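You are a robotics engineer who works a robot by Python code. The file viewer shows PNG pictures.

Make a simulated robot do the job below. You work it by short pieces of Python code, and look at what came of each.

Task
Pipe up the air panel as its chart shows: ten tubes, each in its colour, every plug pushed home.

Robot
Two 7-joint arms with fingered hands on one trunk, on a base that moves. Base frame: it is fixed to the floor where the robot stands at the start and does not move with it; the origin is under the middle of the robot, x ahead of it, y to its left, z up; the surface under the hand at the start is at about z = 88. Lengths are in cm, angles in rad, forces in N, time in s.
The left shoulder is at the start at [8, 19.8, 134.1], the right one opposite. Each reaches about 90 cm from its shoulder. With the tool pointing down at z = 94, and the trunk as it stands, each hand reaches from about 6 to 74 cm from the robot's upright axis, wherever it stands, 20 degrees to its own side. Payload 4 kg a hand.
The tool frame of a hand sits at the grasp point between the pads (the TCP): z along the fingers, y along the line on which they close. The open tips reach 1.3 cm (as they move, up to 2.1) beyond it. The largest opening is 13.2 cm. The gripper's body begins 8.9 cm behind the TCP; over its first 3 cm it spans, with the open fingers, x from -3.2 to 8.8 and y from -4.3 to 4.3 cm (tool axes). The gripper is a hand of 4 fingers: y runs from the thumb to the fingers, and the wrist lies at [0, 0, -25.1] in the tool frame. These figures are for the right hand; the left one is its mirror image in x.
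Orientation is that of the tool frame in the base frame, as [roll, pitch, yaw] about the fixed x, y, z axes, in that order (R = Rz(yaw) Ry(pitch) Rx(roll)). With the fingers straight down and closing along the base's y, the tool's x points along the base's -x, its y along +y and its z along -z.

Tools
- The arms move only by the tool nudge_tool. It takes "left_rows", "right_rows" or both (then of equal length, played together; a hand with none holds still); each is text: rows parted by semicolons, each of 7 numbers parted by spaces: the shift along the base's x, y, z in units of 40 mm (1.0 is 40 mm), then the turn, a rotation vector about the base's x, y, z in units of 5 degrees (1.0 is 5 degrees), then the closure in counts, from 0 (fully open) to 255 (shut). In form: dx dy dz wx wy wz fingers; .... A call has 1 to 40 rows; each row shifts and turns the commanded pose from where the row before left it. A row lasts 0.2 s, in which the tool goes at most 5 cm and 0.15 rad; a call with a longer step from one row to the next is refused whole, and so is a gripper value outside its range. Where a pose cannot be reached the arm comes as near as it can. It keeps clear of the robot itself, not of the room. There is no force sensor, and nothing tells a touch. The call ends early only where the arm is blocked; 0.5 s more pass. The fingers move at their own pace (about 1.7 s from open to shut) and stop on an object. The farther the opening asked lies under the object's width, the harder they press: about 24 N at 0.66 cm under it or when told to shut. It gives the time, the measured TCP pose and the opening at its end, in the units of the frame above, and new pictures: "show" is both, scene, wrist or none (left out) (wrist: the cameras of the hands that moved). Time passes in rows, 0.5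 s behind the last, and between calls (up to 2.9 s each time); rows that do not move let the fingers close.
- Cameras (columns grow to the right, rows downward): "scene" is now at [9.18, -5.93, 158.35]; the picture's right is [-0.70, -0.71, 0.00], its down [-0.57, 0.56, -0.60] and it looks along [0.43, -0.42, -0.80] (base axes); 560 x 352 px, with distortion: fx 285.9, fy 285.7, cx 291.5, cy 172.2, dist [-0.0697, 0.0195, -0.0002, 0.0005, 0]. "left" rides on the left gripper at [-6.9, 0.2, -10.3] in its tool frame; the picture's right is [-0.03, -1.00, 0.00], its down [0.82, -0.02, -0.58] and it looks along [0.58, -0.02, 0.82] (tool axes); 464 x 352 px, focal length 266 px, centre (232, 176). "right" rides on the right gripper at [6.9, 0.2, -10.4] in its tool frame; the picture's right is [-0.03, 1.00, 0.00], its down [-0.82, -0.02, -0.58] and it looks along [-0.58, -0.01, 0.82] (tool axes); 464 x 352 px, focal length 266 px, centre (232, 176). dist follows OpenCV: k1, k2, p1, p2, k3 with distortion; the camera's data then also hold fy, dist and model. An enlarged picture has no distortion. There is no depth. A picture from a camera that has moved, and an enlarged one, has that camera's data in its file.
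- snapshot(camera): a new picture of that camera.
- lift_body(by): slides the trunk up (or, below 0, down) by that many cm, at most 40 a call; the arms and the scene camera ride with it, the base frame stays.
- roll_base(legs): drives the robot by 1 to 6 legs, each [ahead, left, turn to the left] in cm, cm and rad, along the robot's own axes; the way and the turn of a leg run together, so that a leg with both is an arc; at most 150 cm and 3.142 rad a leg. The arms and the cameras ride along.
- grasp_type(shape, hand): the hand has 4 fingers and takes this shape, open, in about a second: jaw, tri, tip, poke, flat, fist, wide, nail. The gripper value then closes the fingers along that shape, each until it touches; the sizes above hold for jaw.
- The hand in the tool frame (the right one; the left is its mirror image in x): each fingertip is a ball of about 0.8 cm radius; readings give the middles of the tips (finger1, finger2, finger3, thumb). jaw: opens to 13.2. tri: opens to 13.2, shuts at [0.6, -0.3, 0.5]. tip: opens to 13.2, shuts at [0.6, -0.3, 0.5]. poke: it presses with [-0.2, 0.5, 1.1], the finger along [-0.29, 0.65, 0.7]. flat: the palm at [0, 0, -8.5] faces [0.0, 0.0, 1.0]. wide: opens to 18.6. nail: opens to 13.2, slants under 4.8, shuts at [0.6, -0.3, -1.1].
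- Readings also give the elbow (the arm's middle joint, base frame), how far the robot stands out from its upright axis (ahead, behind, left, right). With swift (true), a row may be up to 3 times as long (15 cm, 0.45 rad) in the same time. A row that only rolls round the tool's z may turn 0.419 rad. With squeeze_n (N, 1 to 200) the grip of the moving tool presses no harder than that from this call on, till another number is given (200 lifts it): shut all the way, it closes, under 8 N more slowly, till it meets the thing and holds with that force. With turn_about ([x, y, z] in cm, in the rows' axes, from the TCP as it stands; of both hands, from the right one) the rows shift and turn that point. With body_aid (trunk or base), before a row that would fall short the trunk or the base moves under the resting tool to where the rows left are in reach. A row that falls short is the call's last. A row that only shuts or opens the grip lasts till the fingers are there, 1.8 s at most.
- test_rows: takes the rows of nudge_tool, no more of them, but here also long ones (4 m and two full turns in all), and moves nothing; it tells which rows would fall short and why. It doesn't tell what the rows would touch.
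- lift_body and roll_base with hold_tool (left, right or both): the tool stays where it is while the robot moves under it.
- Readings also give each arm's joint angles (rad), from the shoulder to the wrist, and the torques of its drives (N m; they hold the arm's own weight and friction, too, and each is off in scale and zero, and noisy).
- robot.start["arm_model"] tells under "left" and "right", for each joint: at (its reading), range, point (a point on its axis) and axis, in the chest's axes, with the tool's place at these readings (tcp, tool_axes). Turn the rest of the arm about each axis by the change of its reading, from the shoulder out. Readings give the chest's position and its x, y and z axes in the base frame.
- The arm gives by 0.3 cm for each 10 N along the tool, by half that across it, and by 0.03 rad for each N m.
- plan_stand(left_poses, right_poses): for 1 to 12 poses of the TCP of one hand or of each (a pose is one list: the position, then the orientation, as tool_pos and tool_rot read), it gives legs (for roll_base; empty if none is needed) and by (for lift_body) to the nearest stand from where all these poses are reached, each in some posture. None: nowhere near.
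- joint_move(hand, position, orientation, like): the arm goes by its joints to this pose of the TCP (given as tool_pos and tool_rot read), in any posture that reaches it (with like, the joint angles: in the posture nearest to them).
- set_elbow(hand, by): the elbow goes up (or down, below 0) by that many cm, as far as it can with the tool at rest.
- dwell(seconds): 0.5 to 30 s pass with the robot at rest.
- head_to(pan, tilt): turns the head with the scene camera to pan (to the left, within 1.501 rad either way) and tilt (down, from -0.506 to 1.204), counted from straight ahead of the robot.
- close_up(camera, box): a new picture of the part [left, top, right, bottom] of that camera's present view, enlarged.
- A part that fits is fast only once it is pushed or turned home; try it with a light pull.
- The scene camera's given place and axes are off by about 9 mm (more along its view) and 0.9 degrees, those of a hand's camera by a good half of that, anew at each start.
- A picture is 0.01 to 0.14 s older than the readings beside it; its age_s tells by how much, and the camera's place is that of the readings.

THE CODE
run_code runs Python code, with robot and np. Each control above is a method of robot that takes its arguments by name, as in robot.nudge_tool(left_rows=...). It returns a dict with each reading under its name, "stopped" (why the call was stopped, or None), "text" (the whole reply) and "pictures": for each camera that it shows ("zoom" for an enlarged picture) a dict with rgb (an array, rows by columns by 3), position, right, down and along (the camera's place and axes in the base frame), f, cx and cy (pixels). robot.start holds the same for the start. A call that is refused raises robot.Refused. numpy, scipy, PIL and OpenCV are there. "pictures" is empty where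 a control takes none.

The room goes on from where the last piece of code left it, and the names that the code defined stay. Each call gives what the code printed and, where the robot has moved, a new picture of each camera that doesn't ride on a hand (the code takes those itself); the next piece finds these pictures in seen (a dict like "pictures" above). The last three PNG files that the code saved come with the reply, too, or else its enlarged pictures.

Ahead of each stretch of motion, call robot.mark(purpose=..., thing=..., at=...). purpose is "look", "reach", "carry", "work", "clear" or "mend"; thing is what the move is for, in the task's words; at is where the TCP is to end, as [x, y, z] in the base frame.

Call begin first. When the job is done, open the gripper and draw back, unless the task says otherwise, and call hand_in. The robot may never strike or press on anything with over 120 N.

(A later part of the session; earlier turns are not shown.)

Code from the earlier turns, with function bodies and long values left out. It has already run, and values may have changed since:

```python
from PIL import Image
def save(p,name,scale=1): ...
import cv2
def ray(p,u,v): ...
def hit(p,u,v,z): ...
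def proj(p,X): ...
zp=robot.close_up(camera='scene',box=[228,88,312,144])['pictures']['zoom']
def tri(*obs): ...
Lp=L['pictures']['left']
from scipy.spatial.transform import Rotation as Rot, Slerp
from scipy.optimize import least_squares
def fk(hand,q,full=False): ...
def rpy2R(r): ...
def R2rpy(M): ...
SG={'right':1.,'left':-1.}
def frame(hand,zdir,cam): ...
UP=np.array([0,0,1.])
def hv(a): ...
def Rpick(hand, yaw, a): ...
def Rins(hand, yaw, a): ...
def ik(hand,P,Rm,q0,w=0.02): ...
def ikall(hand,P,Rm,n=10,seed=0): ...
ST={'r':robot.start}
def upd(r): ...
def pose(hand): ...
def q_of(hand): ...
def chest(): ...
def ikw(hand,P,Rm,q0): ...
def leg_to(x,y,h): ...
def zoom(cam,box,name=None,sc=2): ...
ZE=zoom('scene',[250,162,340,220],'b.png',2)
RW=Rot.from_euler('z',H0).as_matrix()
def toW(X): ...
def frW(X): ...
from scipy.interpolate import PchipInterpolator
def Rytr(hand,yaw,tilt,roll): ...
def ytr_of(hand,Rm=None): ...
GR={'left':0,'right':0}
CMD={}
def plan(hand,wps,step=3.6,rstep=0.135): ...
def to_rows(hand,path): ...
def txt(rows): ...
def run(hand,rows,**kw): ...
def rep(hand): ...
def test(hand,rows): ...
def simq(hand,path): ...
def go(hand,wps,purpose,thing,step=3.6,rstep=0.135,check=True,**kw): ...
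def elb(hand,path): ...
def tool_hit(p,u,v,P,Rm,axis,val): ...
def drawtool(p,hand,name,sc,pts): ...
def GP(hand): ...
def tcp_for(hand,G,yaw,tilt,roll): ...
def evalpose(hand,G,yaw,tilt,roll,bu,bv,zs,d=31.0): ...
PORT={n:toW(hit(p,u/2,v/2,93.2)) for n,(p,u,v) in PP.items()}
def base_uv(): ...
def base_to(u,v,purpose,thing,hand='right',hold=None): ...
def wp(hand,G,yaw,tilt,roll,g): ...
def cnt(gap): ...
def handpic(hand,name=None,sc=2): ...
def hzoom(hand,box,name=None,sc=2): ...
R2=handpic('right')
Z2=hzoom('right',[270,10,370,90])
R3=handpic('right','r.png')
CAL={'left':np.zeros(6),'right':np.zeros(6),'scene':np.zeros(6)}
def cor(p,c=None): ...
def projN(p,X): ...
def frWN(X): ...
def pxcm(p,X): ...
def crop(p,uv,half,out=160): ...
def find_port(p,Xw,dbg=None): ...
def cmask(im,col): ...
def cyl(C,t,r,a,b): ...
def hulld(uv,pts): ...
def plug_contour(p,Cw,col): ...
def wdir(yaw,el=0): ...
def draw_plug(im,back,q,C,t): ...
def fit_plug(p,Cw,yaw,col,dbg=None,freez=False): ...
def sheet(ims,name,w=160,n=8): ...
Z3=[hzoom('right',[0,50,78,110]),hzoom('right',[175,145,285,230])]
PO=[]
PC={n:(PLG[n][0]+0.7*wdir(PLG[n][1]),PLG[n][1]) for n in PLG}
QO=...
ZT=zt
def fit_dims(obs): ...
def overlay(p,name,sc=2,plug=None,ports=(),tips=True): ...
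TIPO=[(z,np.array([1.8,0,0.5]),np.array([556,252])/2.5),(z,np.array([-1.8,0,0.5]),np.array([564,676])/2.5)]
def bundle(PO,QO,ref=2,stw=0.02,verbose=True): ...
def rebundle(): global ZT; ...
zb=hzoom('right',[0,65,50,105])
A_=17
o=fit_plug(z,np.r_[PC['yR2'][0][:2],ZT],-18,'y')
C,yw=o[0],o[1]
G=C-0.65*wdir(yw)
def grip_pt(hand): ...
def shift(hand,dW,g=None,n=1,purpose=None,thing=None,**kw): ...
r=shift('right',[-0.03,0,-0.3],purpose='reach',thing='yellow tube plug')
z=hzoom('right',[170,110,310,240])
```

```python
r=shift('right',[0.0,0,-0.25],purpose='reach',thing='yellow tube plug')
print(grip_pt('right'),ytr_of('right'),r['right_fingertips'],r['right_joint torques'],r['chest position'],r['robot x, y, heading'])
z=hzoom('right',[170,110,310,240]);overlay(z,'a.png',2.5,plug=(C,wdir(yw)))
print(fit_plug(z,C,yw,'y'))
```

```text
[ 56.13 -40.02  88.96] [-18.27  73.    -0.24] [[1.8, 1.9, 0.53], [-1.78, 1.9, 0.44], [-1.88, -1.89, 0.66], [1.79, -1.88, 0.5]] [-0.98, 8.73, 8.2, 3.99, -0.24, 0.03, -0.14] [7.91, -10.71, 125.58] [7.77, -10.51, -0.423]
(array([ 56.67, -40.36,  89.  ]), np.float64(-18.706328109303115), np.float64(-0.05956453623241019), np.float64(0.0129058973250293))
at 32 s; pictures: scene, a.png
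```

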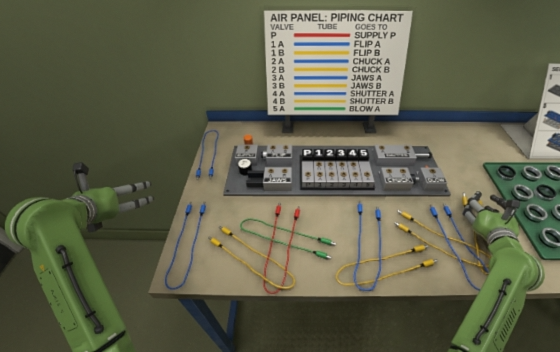

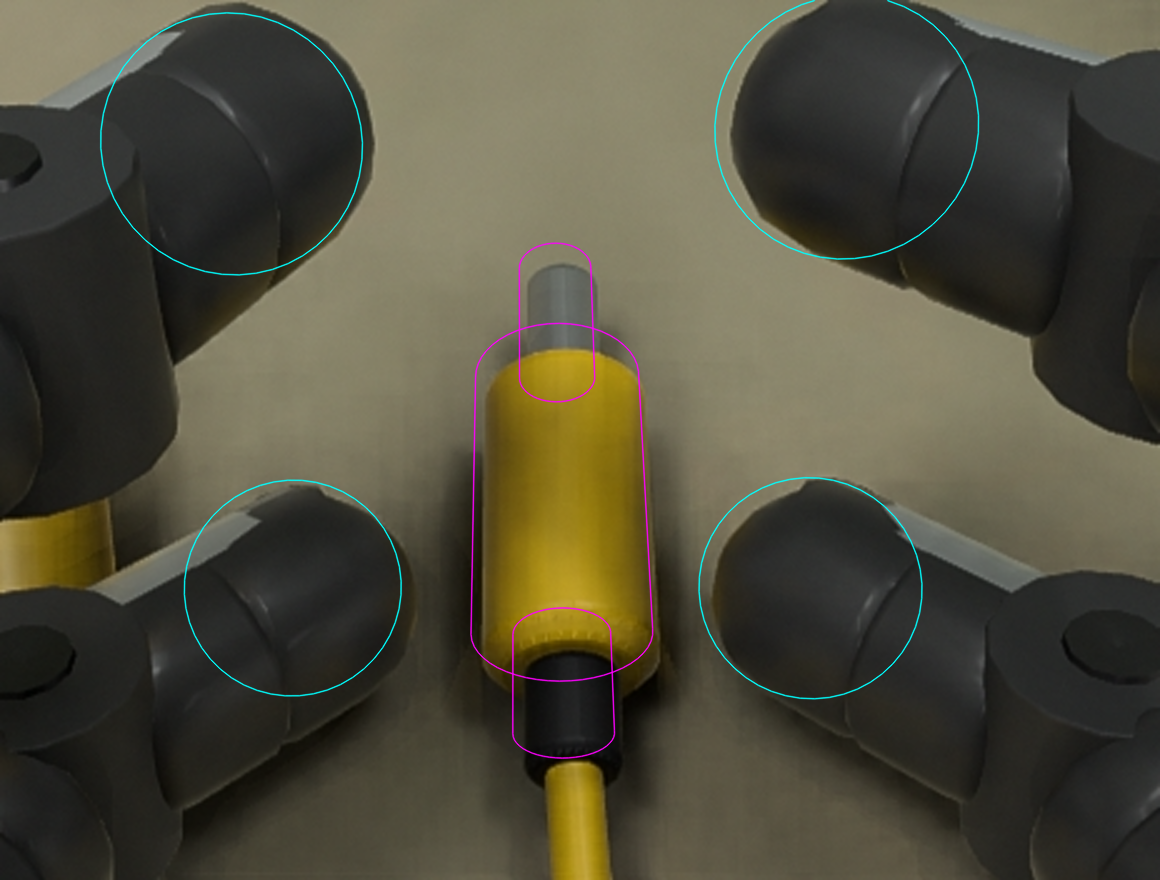

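```python
def sync(hand): CMD[hand]=pose(hand)
def plan(hand,wps,step=3.6,rstep=0.135):
    P0,R0=CMD[hand]
    K=np.array([np.r_[toW(P0),ytr_of(hand,R0),GR[hand]]]+[list(w) for w in wps],float)
    def PR(k): return frW(k[:3]),Rytr(hand,*k[3:6])
    def cost(a,b):
        (p,r),(p2,r2)=PR(a),PR(b)
        return max(np.linalg.norm(p2-p)/step,Rot.from_matrix(r2@r.T).magnitude()/rstep)
    seg=[max(0.3,sum(cost(a+(b-a)*i/8,a+(b-a)*(i+1)/8) for i in range(8))) for a,b in zip(K[:-1],K[1:])]
    t=np.r_[0,np.cumsum(seg)];f=PchipInterpolator(t,K,axis=0)
    tt=np.linspace(0,t[-1],200);kk=f(tt);c=np.r_[0,np.cumsum([cost(a,b)+1e-6 for a,b in zip(kk[:-1],kk[1:])])]
    n=max(1,int(np.ceil(c[-1])))
    fr=np.arange(1,n+1)/n
    if n>3: fr=np.r_[0.45/n,np.linspace(1.35/n,1-1.2/n,n-1),1-0.4/n,1.0]
    ks=f(np.interp(fr*c[-1],c,tt));ks[-1]=K[-1]
    return [(*PR(k),k[6]) for k in ks]
def to_rows(hand,path):
    P,Rm=CMD[hand];rows=[]
    for p,r,g in path:
        rows.append(np.r_[(p-P)/4,Rot.from_matrix(r@Rm.T).as_rotvec()/np.radians(5),round(g)]);P,Rm=p,r
    return rows
def run(hand,rows,**kw):
    for i in range(0,len(rows),40):
        ch=rows[i:i+40];r=upd(robot.nudge_tool(**{hand+'_rows':txt(ch)},**kw));GR[hand]=int(ch[-1][6])
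        P,Rm=CMD[hand]
        for x in ch: P=P+4*np.array(x[:3]);Rm=Rot.from_rotvec(np.array(x[3:6])*np.radians(5)).as_matrix()@Rm
        CMD[hand]=(P,Rm)
        if r.get('stopped'): sync(hand);break
    return r
def rep(hand):
    r=ST['r'];print(hand,'t',r['t'],'grip',grip_pt(hand),'ytr',ytr_of(hand).round(1),'gap',r[hand+'_finger_gap'],'meas-cmd',RW.T@(pose(hand)[0]-CMD[hand][0]),'tq',r[hand+'_joint torques'])
sync('left')
CMD['right']=(frW(tcp_for('right',G,yw,73,0)+np.array([-0.03,0,-0.55])),Rytr('right',yw,73,0))
SHUT=cnt(0.55)
robot.mark(purpose='reach',thing='yellow tube plug',at=list(CMD['right'][0]))
r=run('right',[np.r_[0,0,0.15/4,0,0,0,GR['right']],np.r_[0,0,0,0,0,0,SHUT]]);rep('right');print(r['right_fingertips'])
z=hzoom('right',[170,110,310,240]);overlay(z,'a.png',2.5,plug=(C,wdir(yw)))
```

```text
right t 34.0 grip [ 56.15 -40.05  88.87] ytr [-18.2  72.9  -0. ] gap 0.84 meas-cmd [-0.04  0.11  0.  ] tq [0.04, 9.35, 9.82, 6.06, 0.2, 0.48, 0.04]
[[1.83, 0.56, 0.22], [-1.89, 1.15, 0.39], [-1.75, -1.11, 0.39], [1.85, -0.61, 0.32]]
at 34 s; pictures: scene, a.png
```

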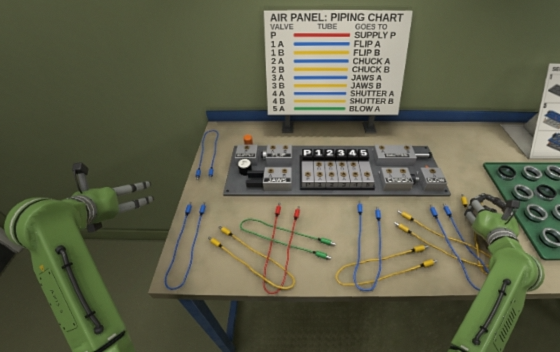

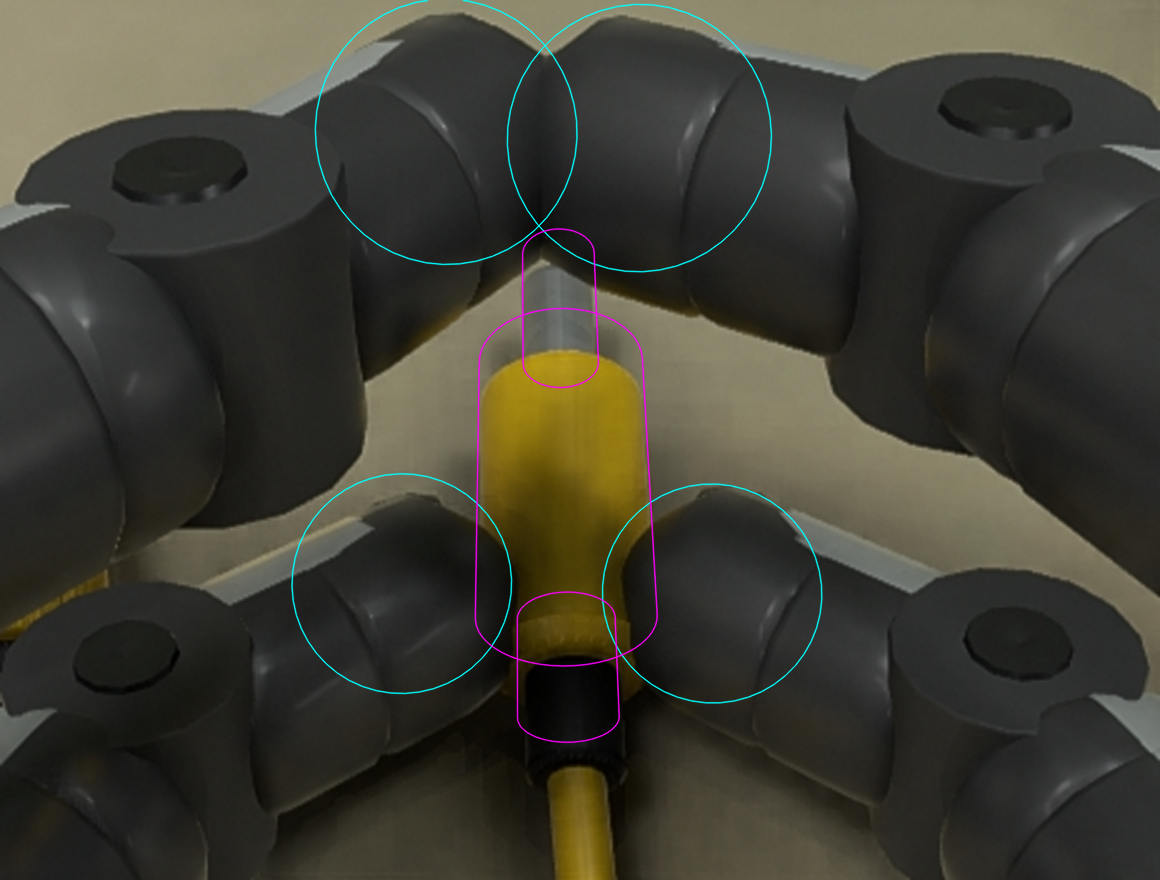

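```python
r=go('right',[wp('right',G+[0,0,0.8],yw,73,0,SHUT),wp('right',G+[0.5,0.3,5],yw,68,0,SHUT)],'carry','yellow tube plug',step=1.5)
print(r['right_fingertips'])
def plug_nominal(hand,d=0.65,off=0.2,a=None):
    a=np.radians(A_ if a is None else a);t=np.array([np.sin(a)*SG[hand],0,np.cos(a)]);n=np.array([np.cos(a)*SG[hand],0,-np.sin(a)])
    return GP(hand)+d*t-off*n,t
def toolW(hand,c,t):
    P,Rm=pose(hand);return toW(P+Rm@c),RW.T@Rm@t
z=hzoom('right',[170,110,310,240]);overlay(z,'a.png',2.5,plug=toolW('right',*plug_nominal('right')),tips=False)
_=zoom('scene',[440,150,560,290],'b.png',2)
```

```text
right t 35.7 grip [ 56.69 -39.78  94.28] ytr [-18.3  67.8   0.1] gap 0.61 meas-cmd [-0.03  0.08  0.01] tq [-0.09, 12.48, 11.84, 6.56, 0.54, 1.0, -0.03]
[[1.78, 1.1, 0.51], [-1.78, 1.23, 0.61], [-1.84, -1.23, 0.53], [1.74, -1.03, 0.53]]
at 36 s; pictures: scene, a.png, b.png
```

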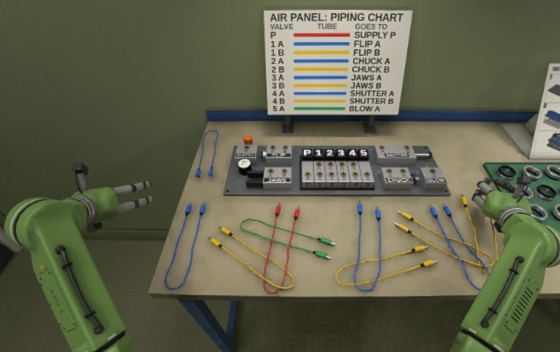

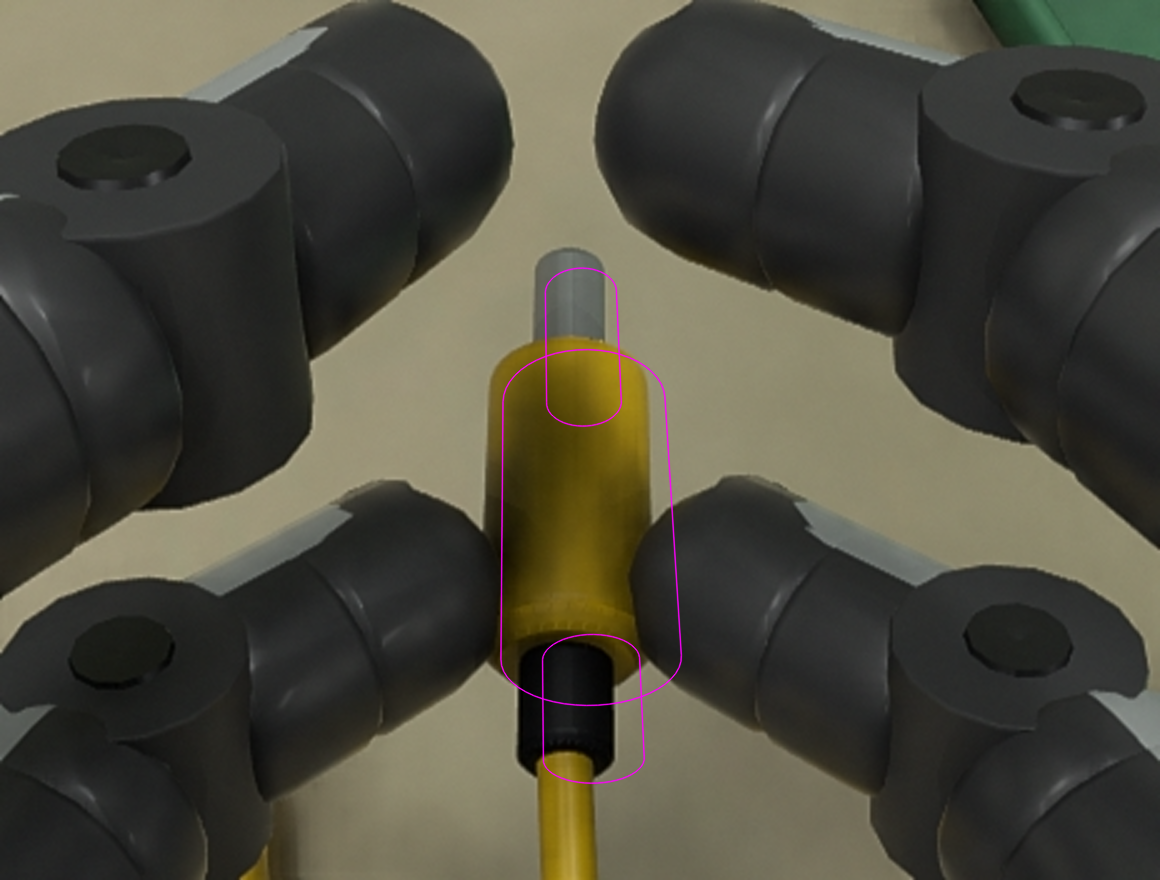

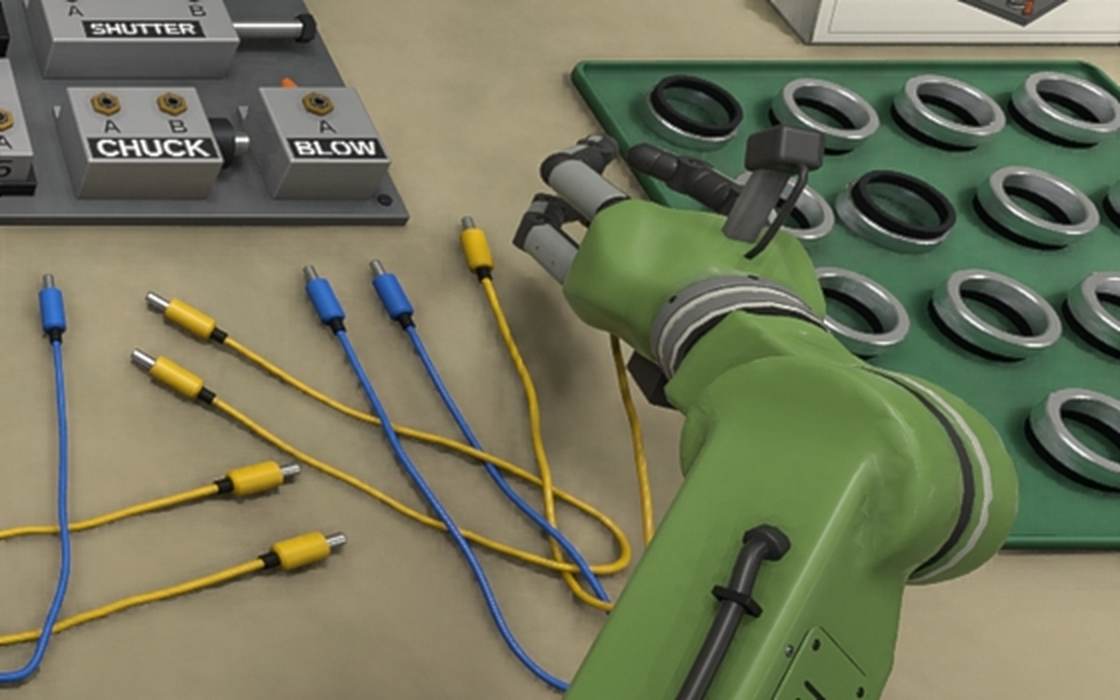

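```python
z6=hzoom('right',[194,140,284,230])
print(z6['f'],z6['rgb'].shape)
save(z6,'a.png',2.8);save(Z2,'b.png',2.4)
```

```text
1041.2 (352, 464, 3)
at 36 s; pictures: a.png, b.png
```

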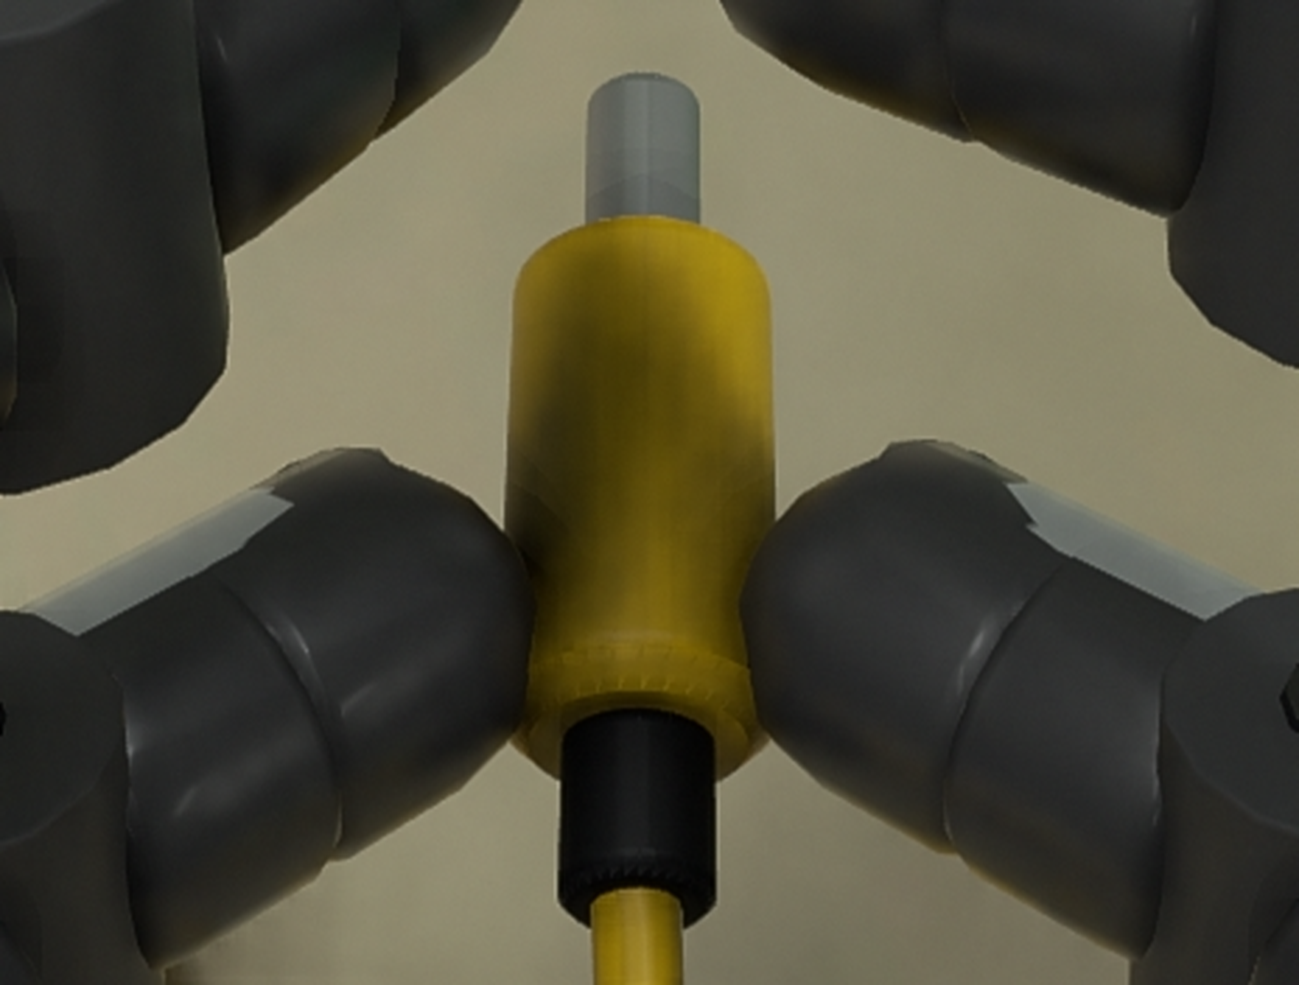

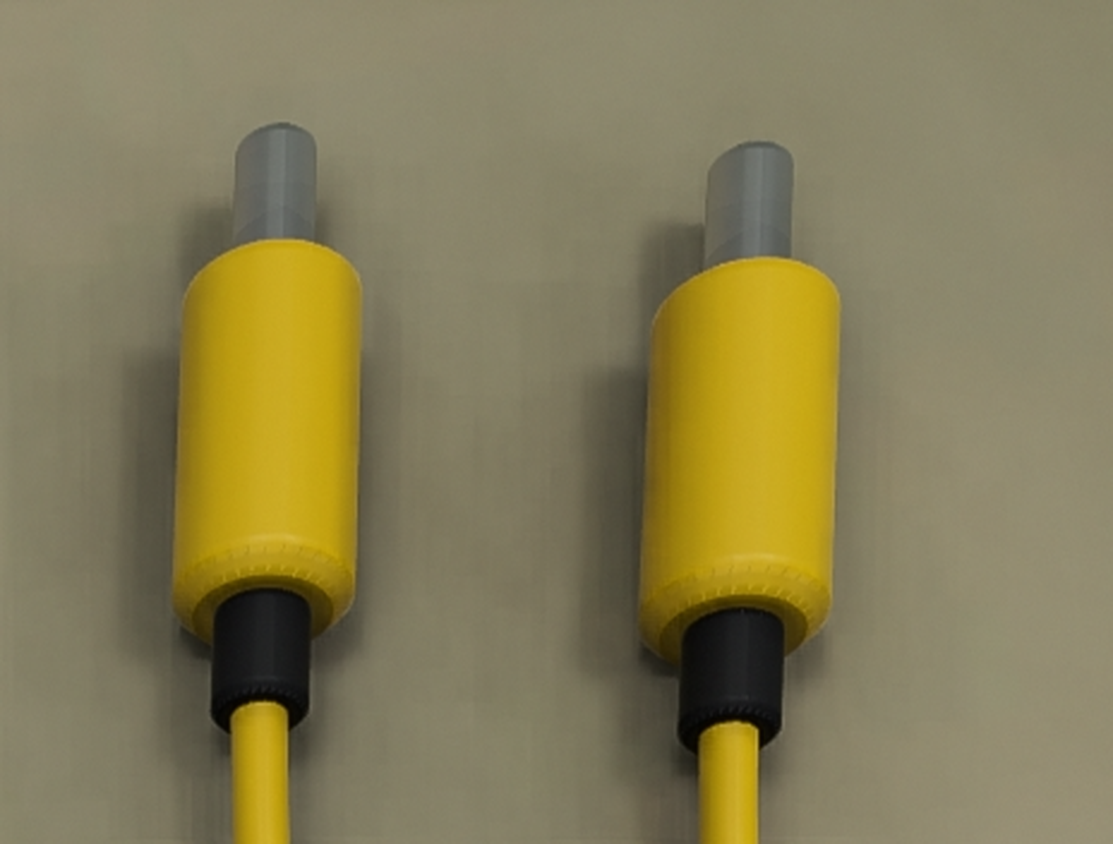

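```python
from scipy.ndimage import map_coordinates, gaussian_filter
DIM=dict(rs=0.285,ls=1.2,lb=2.4,rbo=0.35,lbo=0.8,rt=0.2,rb=0.65)
def model_pts(S,t,o,D=None):
    """S shoulder centre, t towards the tip, o camera place (all one frame): edge points and the points that give their normals"""
    D=D or DIM;v=o-S;n=v-t*(v@t);dist=np.linalg.norm(n);n/=dist;e=np.cross(t,n);P=[];N=[];K=[]
    def side(r,ss,k):
        c=r/dist;sn=np.sqrt(1-c*c)
        for sg in (-1,1):
            d=c*n+sg*sn*e
            for s_ in ss: P.append(S+s_*t+r*d);N.append(t);K.append(k)
    def arc(r,s_,angs,k):
        for a in np.radians(angs): P.append(S+s_*t+r*(np.cos(a)*n+np.sin(a)*e));N.append(-np.sin(a)*n+np.cos(a)*e);K.append(k)
    side(D['rs'],np.linspace(0.62,0.92,5)*D['ls'],0);arc(D['rs']-0.03,D['ls']-0.02,np.linspace(-55,55,7),1)
    side(D['rb'],np.linspace(-0.15,-1.25,10),2);arc(D['rb']-0.02,-0.02,np.linspace(-65,65,11),3)
    side(D['rbo'],-D['lb']-np.linspace(0.15,0.7,5),4);arc(D['rbo'],-D['lb'],np.linspace(-60,60,7),5)
    arc(D['rt'],-D['lb']-D['lbo'],np.linspace(-50,50,5),6)
    return np.array(P),np.array(N),np.array(K)
def edge_search(p,uv,nr,rng):
    if 'lab' not in p:
        im=np.asarray(p['rgb']).astype(np.float32);p['lab']=gaussian_filter(np.sqrt(im+4)*12,(0.7,0.7,0))
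    s_=np.arange(-rng,rng+0.01,0.25);tg=np.stack([-nr[:,1],nr[:,0]],1);pr=0
    for k in (-1,0,1):
        xy=uv[:,None]+s_[None,:,None]*nr[:,None]+k*tg[:,None]-0.5
        pr=pr+np.stack([map_coordinates(p['lab'][...,c],[xy[...,1],xy[...,0]],order=1,mode='nearest') for c in range(3)],-1)/3
    g=np.linalg.norm(pr[:,4:]-pr[:,:-4],axis=2);sm=s_[2:-2];gw=g*np.exp(-0.5*(sm/(rng*0.9))**2)
    i=gw.argmax(1);off=[]
    for a,j in enumerate(i):
        lo,hi=max(0,j-4),min(len(sm),j+5);w=np.clip(g[a,lo:hi]-0.6*g[a,j],0,None);off.append((w*sm[lo:hi]).sum()/(w.sum()+1e-9))
    H,Wd=p['rgb'].shape[:2];ok=(uv[:,0]>3)&(uv[:,0]<Wd-3)&(uv[:,1]>3)&(uv[:,1]<H-3)
    return np.array(off),np.clip(g[np.arange(len(i)),i]/12,0,1)*ok
def edge_fit(p,un,x0,prior=None,rngs=(0.2,0.12,0.06,0.04),wk=None):
    """un(x)->(S,t,D) in the base frame"""
    q=cor(p);x=np.array(x0,float)
    for rg in rngs:
        S,t,D=un(x);k=pxcm(q,S);P,N,K=model_pts(S,t,q['position'],D);uv=projN(q,P);tg=projN(q,P+0.01*N)-uv;tg/=np.linalg.norm(tg,axis=1)[:,None]
        nr=np.stack([tg[:,1],-tg[:,0]],1);off,w=edge_search(p,uv,nr,max(2.0,rg*k));tar=uv+off[:,None]*nr
        if wk is not None: w=w*np.array(wk)[K]
        def f(x):
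            S,t,D=un(x);P,_,_=model_pts(S,t,q['position'],D);r_=((projN(q,P)-tar)*nr).sum(1)/k*w/0.01
            return np.r_[r_,prior(x)] if prior else r_
        s_=least_squares(f,x,loss='cauchy',f_scale=max(1.0,rg*20),x_scale=0.05);x=s_.x
    return x,dict(tar=tar,w=w,res=s_.fun[:len(w)],K=K,uv=projN(q,model_pts(*un(x)[:2],q['position'],un(x)[2])[0]))
def show_fit(p,info,name,sc=2.4,extra=()):
    im=cv2.resize(np.asarray(p['rgb']).astype(np.uint8),None,fx=sc,fy=sc,interpolation=cv2.INTER_CUBIC)
    for a,b,r_,w in zip(info['uv'],info['tar'],info['res'],info['w']):
        cv2.circle(im,(int(a[0]*sc*16-8),int(a[1]*sc*16-8)),30,(255,0,255) if abs(r_)<2.5 and w>0.3 else (255,255,255),-1,cv2.LINE_AA,4)
    for X,c in extra:
        uv=projN(cor(p),X)*sc-0.5
        if len(uv)==1: cv2.drawMarker(im,tuple(int(round(x)) for x in uv[0]),c,cv2.MARKER_CROSS,14)
        else: cv2.polylines(im,[(uv*16).astype(np.int32)],True,c,1,cv2.LINE_AA,4)
    Image.fromarray(im).save(name)
keys=['rs','ls','lb','rbo','lbo','rt'];outs=[]
for p,n in [(Z2,'yR1'),(Z2,'yR2'),(Z3[1],'yR2')]:
    C0,y0=fit_plug(p,PC[n][0],PC[n][1],'y')[:2];S0=C0+1.2*wdir(y0)
    def un(x): return frW(x[:3]),RW@wdir(x[3]*30),dict(DIM,**dict(zip(keys,x[4:])))
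    x,info=edge_fit(p,un,np.r_[S0,y0/30,[DIM[k] for k in keys]]);print(n,x.round(3).tolist(),np.median(np.abs(info['res'])));outs.append(x)
show_fit(p,info,'a.png')
```

```text
yR1 [59.039, -37.455, 88.757, -0.532, 0.302, 1.28, 2.519, 0.344, 0.917, 0.204] 0.27751872835656155
yR2 [58.131, -40.846, 88.732, -0.603, 0.304, 1.279, 2.524, 0.347, 0.919, 0.203] 0.2349028764527374
yR2 [58.097, -40.791, 88.797, -0.615, 0.3, 1.279, 2.526, 0.342, 0.892, 0.194] 0.274235541640505
at 36 s; pictures: a.png
```

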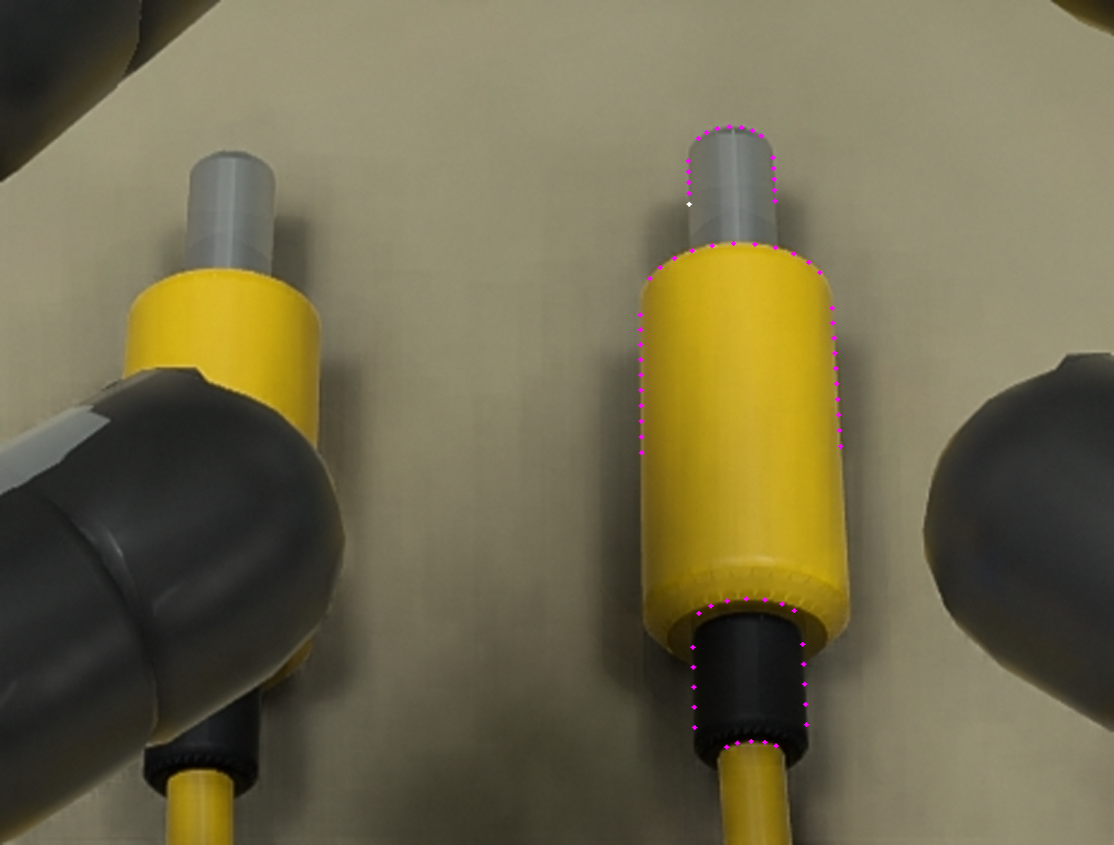

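```python
DIM.update(rs=0.3,ls=1.28,lb=2.62,lbo=0.8,rbo=0.345);outs=[]
for p,n in [(Z2,'yR1'),(Z2,'yR2'),(Z3[1],'yR2')]:
    C0,y0=fit_plug(p,np.r_[PC[n][0][:2],88.77],PC[n][1],'y')[:2];S0=C0+1.25*wdir(y0)
    def un(x): return frW(x[:3]),RW@wdir(x[3]*30),dict(DIM,**dict(zip(keys,x[4:])))
    x,info=edge_fit(p,un,np.r_[S0,y0/30,[DIM[k] for k in keys]],rngs=(0.1,0.06,0.04));print(n,x.round(3).tolist(),np.median(np.abs(info['res'])));outs.append(x)
DIM.update(dict(zip(keys,np.mean(outs,0)[4:])));print(DIM);LB=2.5
HELD={}
def fit_held(p,x0=None,name=None,extra=(),quiet=False):
    """x: d (grip to shoulder), off (plug axis beyond the pinch, away from the camera), y, a/30, b/30"""
    hand=p['hand'];sg=SG[hand]
    def tl(x):
        a,b=np.radians(x[3]*30),np.radians(x[4]*30)
        t=np.array([np.sin(a)*sg*np.cos(b),np.sin(b),np.cos(a)*np.cos(b)]);n=np.array([np.cos(a)*sg,0,-np.sin(a)])
        return GP(hand)+x[0]*t-x[1]*n+np.array([0,x[2],0]),t
    def un(x): S,t=tl(x);return p['P']+p['R']@S,p['R']@t,DIM
    best=None
    starts=[x0] if x0 is not None else []
    starts+=[[d,0.15,y,a/30,0] for d in (1.8,2.1) for y in (-0.1,0.1) for a in (A_-8,A_,A_+8)]
    for s0 in starts:
        x,info=edge_fit(p,un,s0,prior=lambda x:np.array([(x[1]-0.15)/0.3]))
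        sc=(info['w']/(1+(info['res']/np.maximum(info['w'],0.05)/1.5)**2)).sum()
        if best is None or sc>best[0]: best=(sc,x,info)
        if sc>0.8*len(info['w']): break
    sc,x,info=best;S,t=tl(x);HELD[hand]=dict(x=x,S=S,t=t,tip=S+1.3*t)
    if not quiet: print('held: d %.2f off %.2f y %.2f a %.1f b %.1f score %.0f/%d'%(x[0],x[1],x[2],x[3]*30,x[4]*30,sc,len(info['w'])),'tip',HELD[hand]['tip'])
    if name: show_fit(p,info,name,extra=extra)
    return info
_=fit_held(z6,name='a.png');_=fit_held(z)
```

```text
yR1 [59.04, -37.456, 88.756, -0.531, 0.302, 1.28, 2.629, 0.344, 0.807, 0.203] 0.24861789597016504
yR2 [58.131, -40.846, 88.732, -0.603, 0.304, 1.28, 2.635, 0.346, 0.808, 0.203] 0.20536255531488676
yR2 [58.096, -40.791, 88.797, -0.615, 0.3, 1.28, 2.526, 0.342, 0.892, 0.195] 0.26397648991769607
{'rs': np.float64(0.3019286435844681), 'ls': np.float64(1.2798426362665403), 'lb': np.float64(2.596592566111663), 'rbo': np.float64(0.34402551504271744), 'lbo': np.float64(0.8355893250378411), 'rt': np.float64(0.20070051600613262), 'rb': 0.65}
held: d 2.16 off 0.44 y -0.17 a 19.3 b 1.3 score 64/70 tip [-1.07 -0.09  3.91]
held: d 2.19 off 0.49 y -0.17 a 19.5 b 1.3 score 64/70 tip [-1.1  -0.09  3.95]
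at 36 s; pictures: a.png
```

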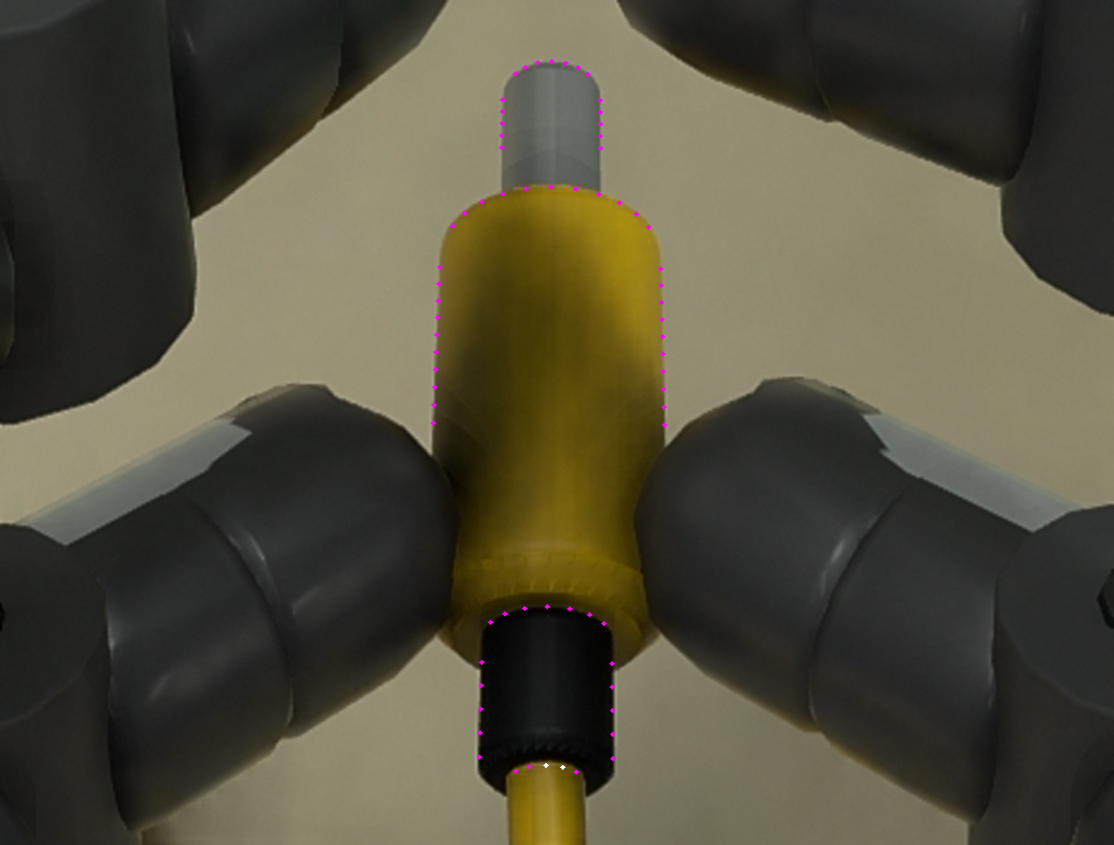

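```python
DIM.update(lb=2.63,lbo=0.81)
def mount(p):
    M=np.stack([p['right'],p['down'],p['along']],1);return p['R'].T@(p['position']-p['P']),p['R'].T@M
for p in [R2,Z2,R3,Z3[0],Z3[1],zb,z,z6]:
    t,M=mount(p);print(t.round(3).tolist(),np.degrees(Rot.from_matrix(M).as_rotvec()).round(2).tolist(),p['position'])
r=robot.snapshot(camera='right');print(r.keys(),r['text'])
r=robot.test_rows(right_rows='0 0 0 0 0 0 244');print(r.keys(),r['text'])
```

```text
[6.786, 0.107, -10.48] [-27.23, -28.08, 88.43] [ 33.56 -69.68 107.92]
[6.786, 0.107, -10.48] [-27.23, -28.08, 88.43] [ 33.56 -69.68 107.92]
[6.871, 0.213, -10.28] [-27.29, -28.04, 88.3] [ 33.11 -76.91 103.92]
[6.871, 0.213, -10.28] [-27.29, -28.04, 88.3] [ 33.11 -76.91 103.92]
[6.871, 0.213, -10.28] [-27.29, -28.04, 88.3] [ 33.11 -76.91 103.92]
[6.871, 0.213, -10.28] [-27.29, -28.04, 88.3] [ 33.11 -76.91 103.92]
[6.786, 0.023, -10.247] [-27.24, -28.12, 88.23] [ 34.97 -78.52 106.29]
[6.786, 0.023, -10.247] [-27.24, -28.12, 88.23] [ 34.97 -78.52 106.29]
dict_keys(['stopped', 'text', 'taken', 'pictures']) taken
dict_keys(['stopped', 'text', 'every row is in reach', 'right fingertips at the last pose, as now bent (base frame)', 'pictures']) every row is in reach
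right fingertips at the last pose, as now bent (base frame): [[40.3, -84.8, 97.5], [39.2, -84.0, 94.2], [40.8, -82.3, 94.2], [41.6, -83.3, 97.5]]
at 36 s; pictures: scene
```

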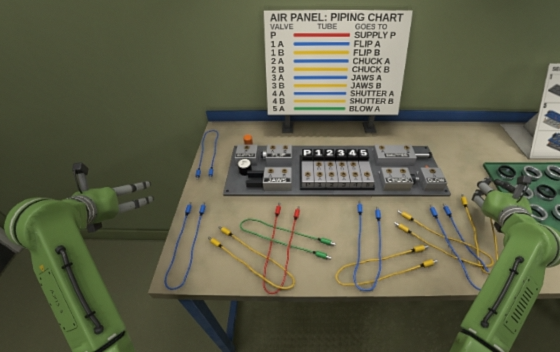

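```python
Ml=rpy2R(robot.start['left_tool_rot']).T@np.stack([Lp['right'],Lp['down'],Lp['along']],1)
MOUNT={'right':(np.array([6.87,0.17,-10.36]),Rot.from_rotvec(np.radians([-27.25,-28.08,88.32])).as_matrix()),'left':(np.array([-6.92,0.17,-10.28]),Rot.from_matrix(Ml).as_matrix())}
def fuse(p,cmd=None):
    if p.get('fused'): return p
    t0,M0=MOUNT[p['hand']];M=Rot.from_matrix(np.stack([p['right'],p['down'],p['along']],1)).as_matrix()
    R1=M@M0.T;Rm=Rot.from_matrix(np.array([R1,p['R']])).mean().as_matrix();P1=np.array(p['position'])-Rm@t0;Ps=[P1,p['P']]
    if cmd is not None and np.linalg.norm((P1+p['P'])/2-cmd[0])<0.2: Ps.append(cmd[0])
    p['P']=np.mean(Ps,0);p['R']=Rm;p['position']=p['P']+Rm@t0;p['right'],p['down'],p['along']=(Rm@M0).T;p['fused']=True;return p
def handpic(hand,name=None,sc=2,free=True):
    p=robot.snapshot(camera=hand)['pictures'][hand];p['P'],p['R']=pose(hand);p['hand']=hand;fuse(p,CMD[hand] if free else None)
    if name: save(p,name,sc)
    return p
def hzoom(hand,box,name=None,sc=2,free=True):
    p=zoom(hand,box,name,sc);p['P'],p['R']=pose(hand);p['hand']=hand;return fuse(p,CMD[hand] if free else None)
for p in [R2,Z2,R3,Z3[0],Z3[1],zb,z,z6,TIPO[0][0]]: fuse(p)
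rebundle();print(PORT['SB'],PORT['4B'])
for p,n in [(Z2,'yR1'),(Z2,'yR2'),(Z3[1],'yR2')]:
    C0,y0=fit_plug(p,np.r_[PC[n][0][:2],88.77],PC[n][1],'y')[:2];S0=C0+1.25*wdir(y0)
    x,info=edge_fit(p,lambda x:(frW(x[:3]),RW@wdir(x[3]*30),DIM),np.r_[S0,y0/30],rngs=(0.1,0.06,0.04));print(n,x.round(3).tolist())
_=fit_held(z6)
```

```text
left [-0.06 -0.18 -0.03] [ 0.06 -0.01 -0.04] +- [0.22 0.21 0.3 ] [0.34 0.32 0.34]
right [-0.14 -0.16  0.63] [ 0.15 -0.27 -0.22] +- [0.02 0.05 0.1 ] [0.08 0.05 0.08]
scene [ 0.94 -0.26 -1.6 ] [-0.07 -0.44  0.4 ] +- [0.13 0.14 0.09] [0.08 0.08 0.05]
port z 93.25 plug z 88.91 +- [0.09 0.12] rms 0.017 max 0.08
[ 77.   -23.9   93.25] [69.61 -5.68 93.25]
yR1 [59.158, -37.537, 88.64, -0.527]
yR2 [58.233, -40.915, 88.643, -0.599]
yR2 [58.163, -40.819, 88.699, -0.61]
held: d 2.18 off 0.38 y 0.03 a 18.8 b 1.2 score 67/70 tip [-1.04  0.1   3.92]
at 36 s; pictures: none, as the robot has not moved
```

```python
ZT=88.68
def wp_tip(hand,X,yaw,g,tilt=None):
    h=HELD[hand];a=h['x'][3]*30 if tilt is None else tilt
    Rm=Rytr(hand,yaw,a,180);return list(toW(frW(X)-Rm@h['tip']))+[yaw,a,180,g]
def tip_now(p): return toW(p['P']+p['R']@HELD[p['hand']]['tip']),RW.T@p['R']@HELD[p['hand']]['t']
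X=PORT['SB']
w=[wp('right',[62,-37,99],-18,52,50,SHUT),wp('right',[71,-28,101],-16,28,140,SHUT),wp_tip('right',X+[0,0,3],-15,SHUT),wp_tip('right',X+[0,0,0.7],-15,SHUT)]
path=plan('right',w);print(len(path),simq('right',path)[::5])
r=go('right',w,'carry','yellow tube plug to SHUTTER B')
if r:
    z=hzoom('right',[184,120,294,230]);inf=fit_held(z,HELD['right']['x'],'a.png',extra=[(frWN(cyl(X,UP,0.31,0,0)[:48]),(0,255,0))]);print(tip_now(z),X)
    handpic('right','r.png');_=zoom('scene',[330,90,560,300],'b.png',2.2)
```

```text
28 [[ 0.72 -0.15  0.75  1.38  0.76 -1.06  1.33  0.  ]
 [ 0.59  0.03  0.82  1.29  0.65 -1.41  1.08  0.  ]
 [ 0.48  0.22  0.8   1.15  0.63 -1.67  0.67  0.  ]
 [ 0.38  0.41  0.75  1.01  0.64 -1.86  0.23  0.  ]
 [ 0.3   0.67  0.61  0.82  0.66 -1.97 -0.27  0.  ]
 [ 0.24  1.1   0.25  0.53  0.59 -1.87 -0.89  0.  ]]
right t 42.5 grip [ 76.77 -23.87  97.4 ] ytr [-14.6  18.7 179.6] gap 0.6 meas-cmd [ 0.16  0.04 -0.02] tq [-0.05, 23.58, 13.13, 6.12, 0.07, 0.24, -0.02]
held: d 2.13 off 0.69 y 0.02 a 28.1 b 4.2 score 63/70 tip [-0.8   0.27  3.84]
(array([ 76.85, -23.61,  93.92]), array([-0.14,  0.12, -0.98])) [ 77.   -23.9   93.25]
at 44 s; pictures: scene, a.png, r.png, b.png
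```

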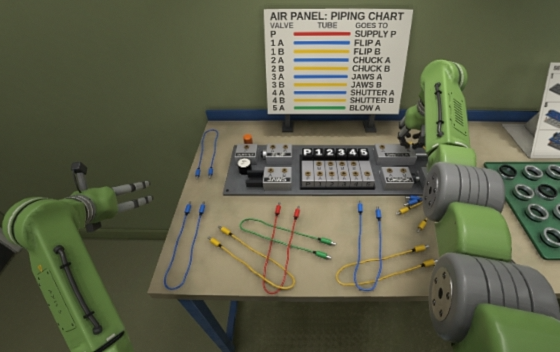

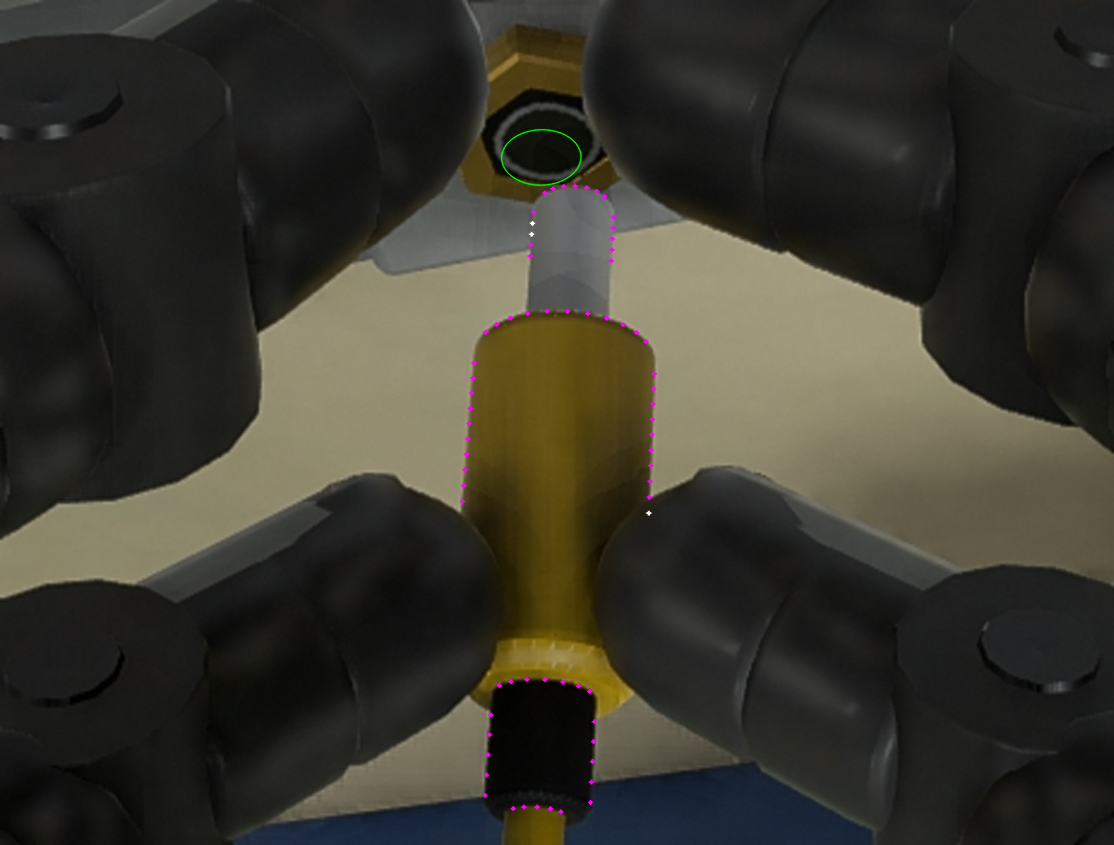

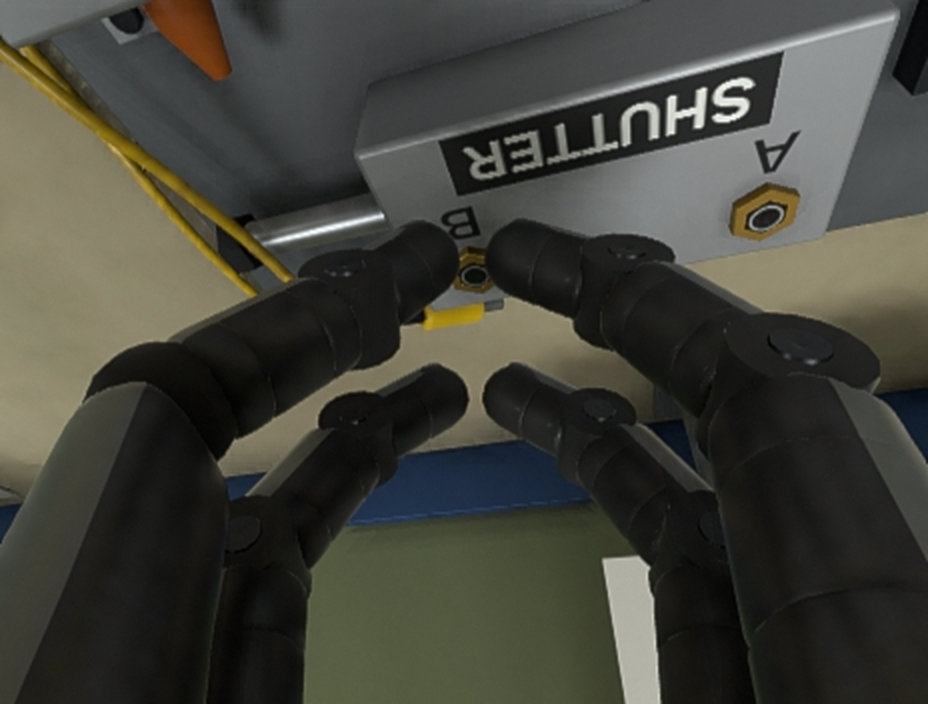

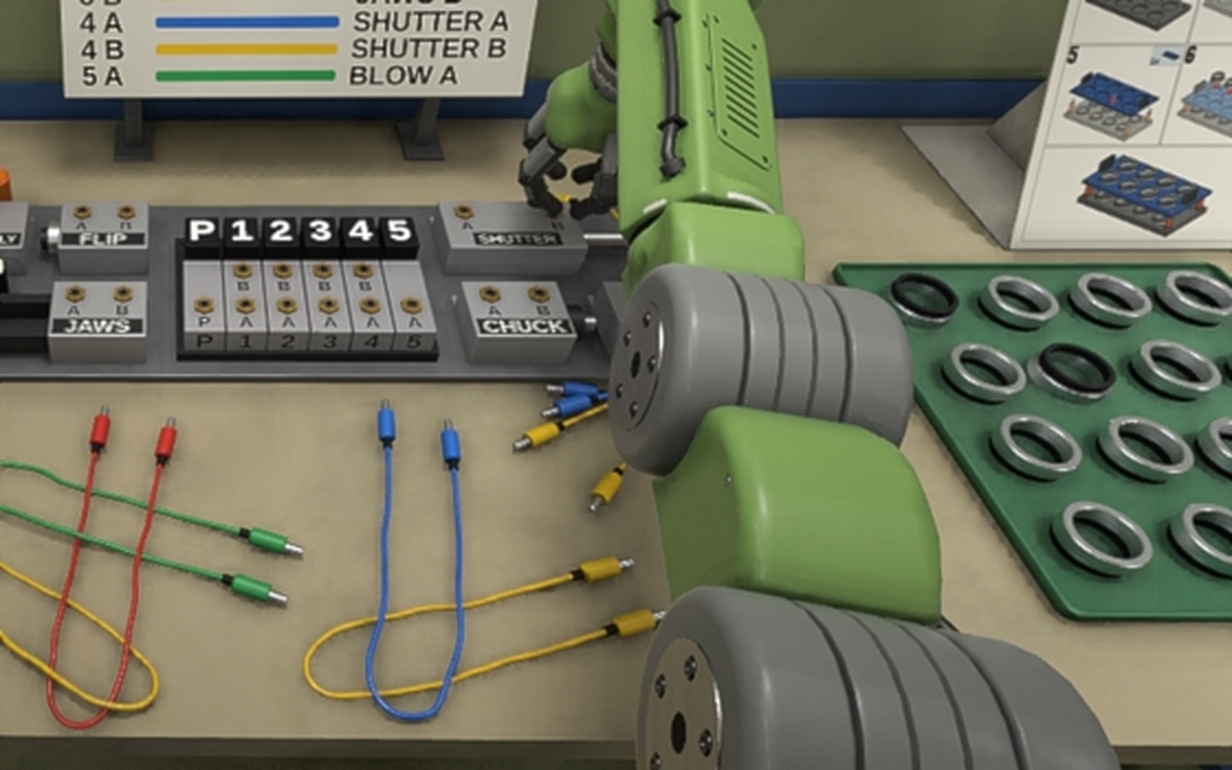

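```python
za=hzoom('right',[345,75,425,135]);zc=hzoom('right',[195,110,280,175],'a.png',2)
uv=find_port(za,PORT['SA']);print(uv,toW(hit(cor(za),*uv,93.25)),PORT['SA'])
PO.append((za,'SA',uv))
print('SB from first zoom',toW(hit(cor(z),546/2.4,140/2.4,93.25)))
PO.append((z,'SB',np.array([546/2.4,140/2.4])))
rebundle();print(PORT['SA'],PORT['SB']);ZT=88.68
Rw=handpic('right')
for u,v in [(497,305),(455,316),(425,320),(250,295),(290,280),(130,150),(0,45)]: print(toW(hit(cor(Rw),u/2,v/2,88.7)))
Lw=handpic('left','b.png')
```

```text
[221.17 200.65] [ 76.95 -15.85  93.25] [ 77.11 -15.91  93.25]
SB from first zoom [ 76.82 -23.81  93.25]
left [-0.09 -0.21 -0.02] [ 0.06 -0.02 -0.05] +- [0.22 0.21 0.3 ] [0.34 0.32 0.34]
right [-0.14 -0.13  0.74] [ 0.21 -0.28 -0.24] +- [0.02 0.04 0.08] [0.08 0.05 0.06]
scene [ 0.98 -0.25 -1.53] [-0.1  -0.48  0.41] +- [0.13 0.14 0.07] [0.08 0.08 0.04]
port z 93.15 plug z 88.84 +- [0.08 0.1 ] rms 0.019 max 0.09
[ 77.1  -15.86  93.15] [ 76.98 -23.86  93.15]
[ 83.38 -24.56  88.7 ]
[ 83.57 -26.57  88.7 ]
[ 83.44 -27.97  88.7 ]
[ 79.67 -34.65  88.7 ]
[ 79.35 -32.5   88.7 ]
[ 72.49 -34.26  88.7 ]
[ 68.82 -35.22  88.7 ]
at 44 s; pictures: a.png, b.png
```

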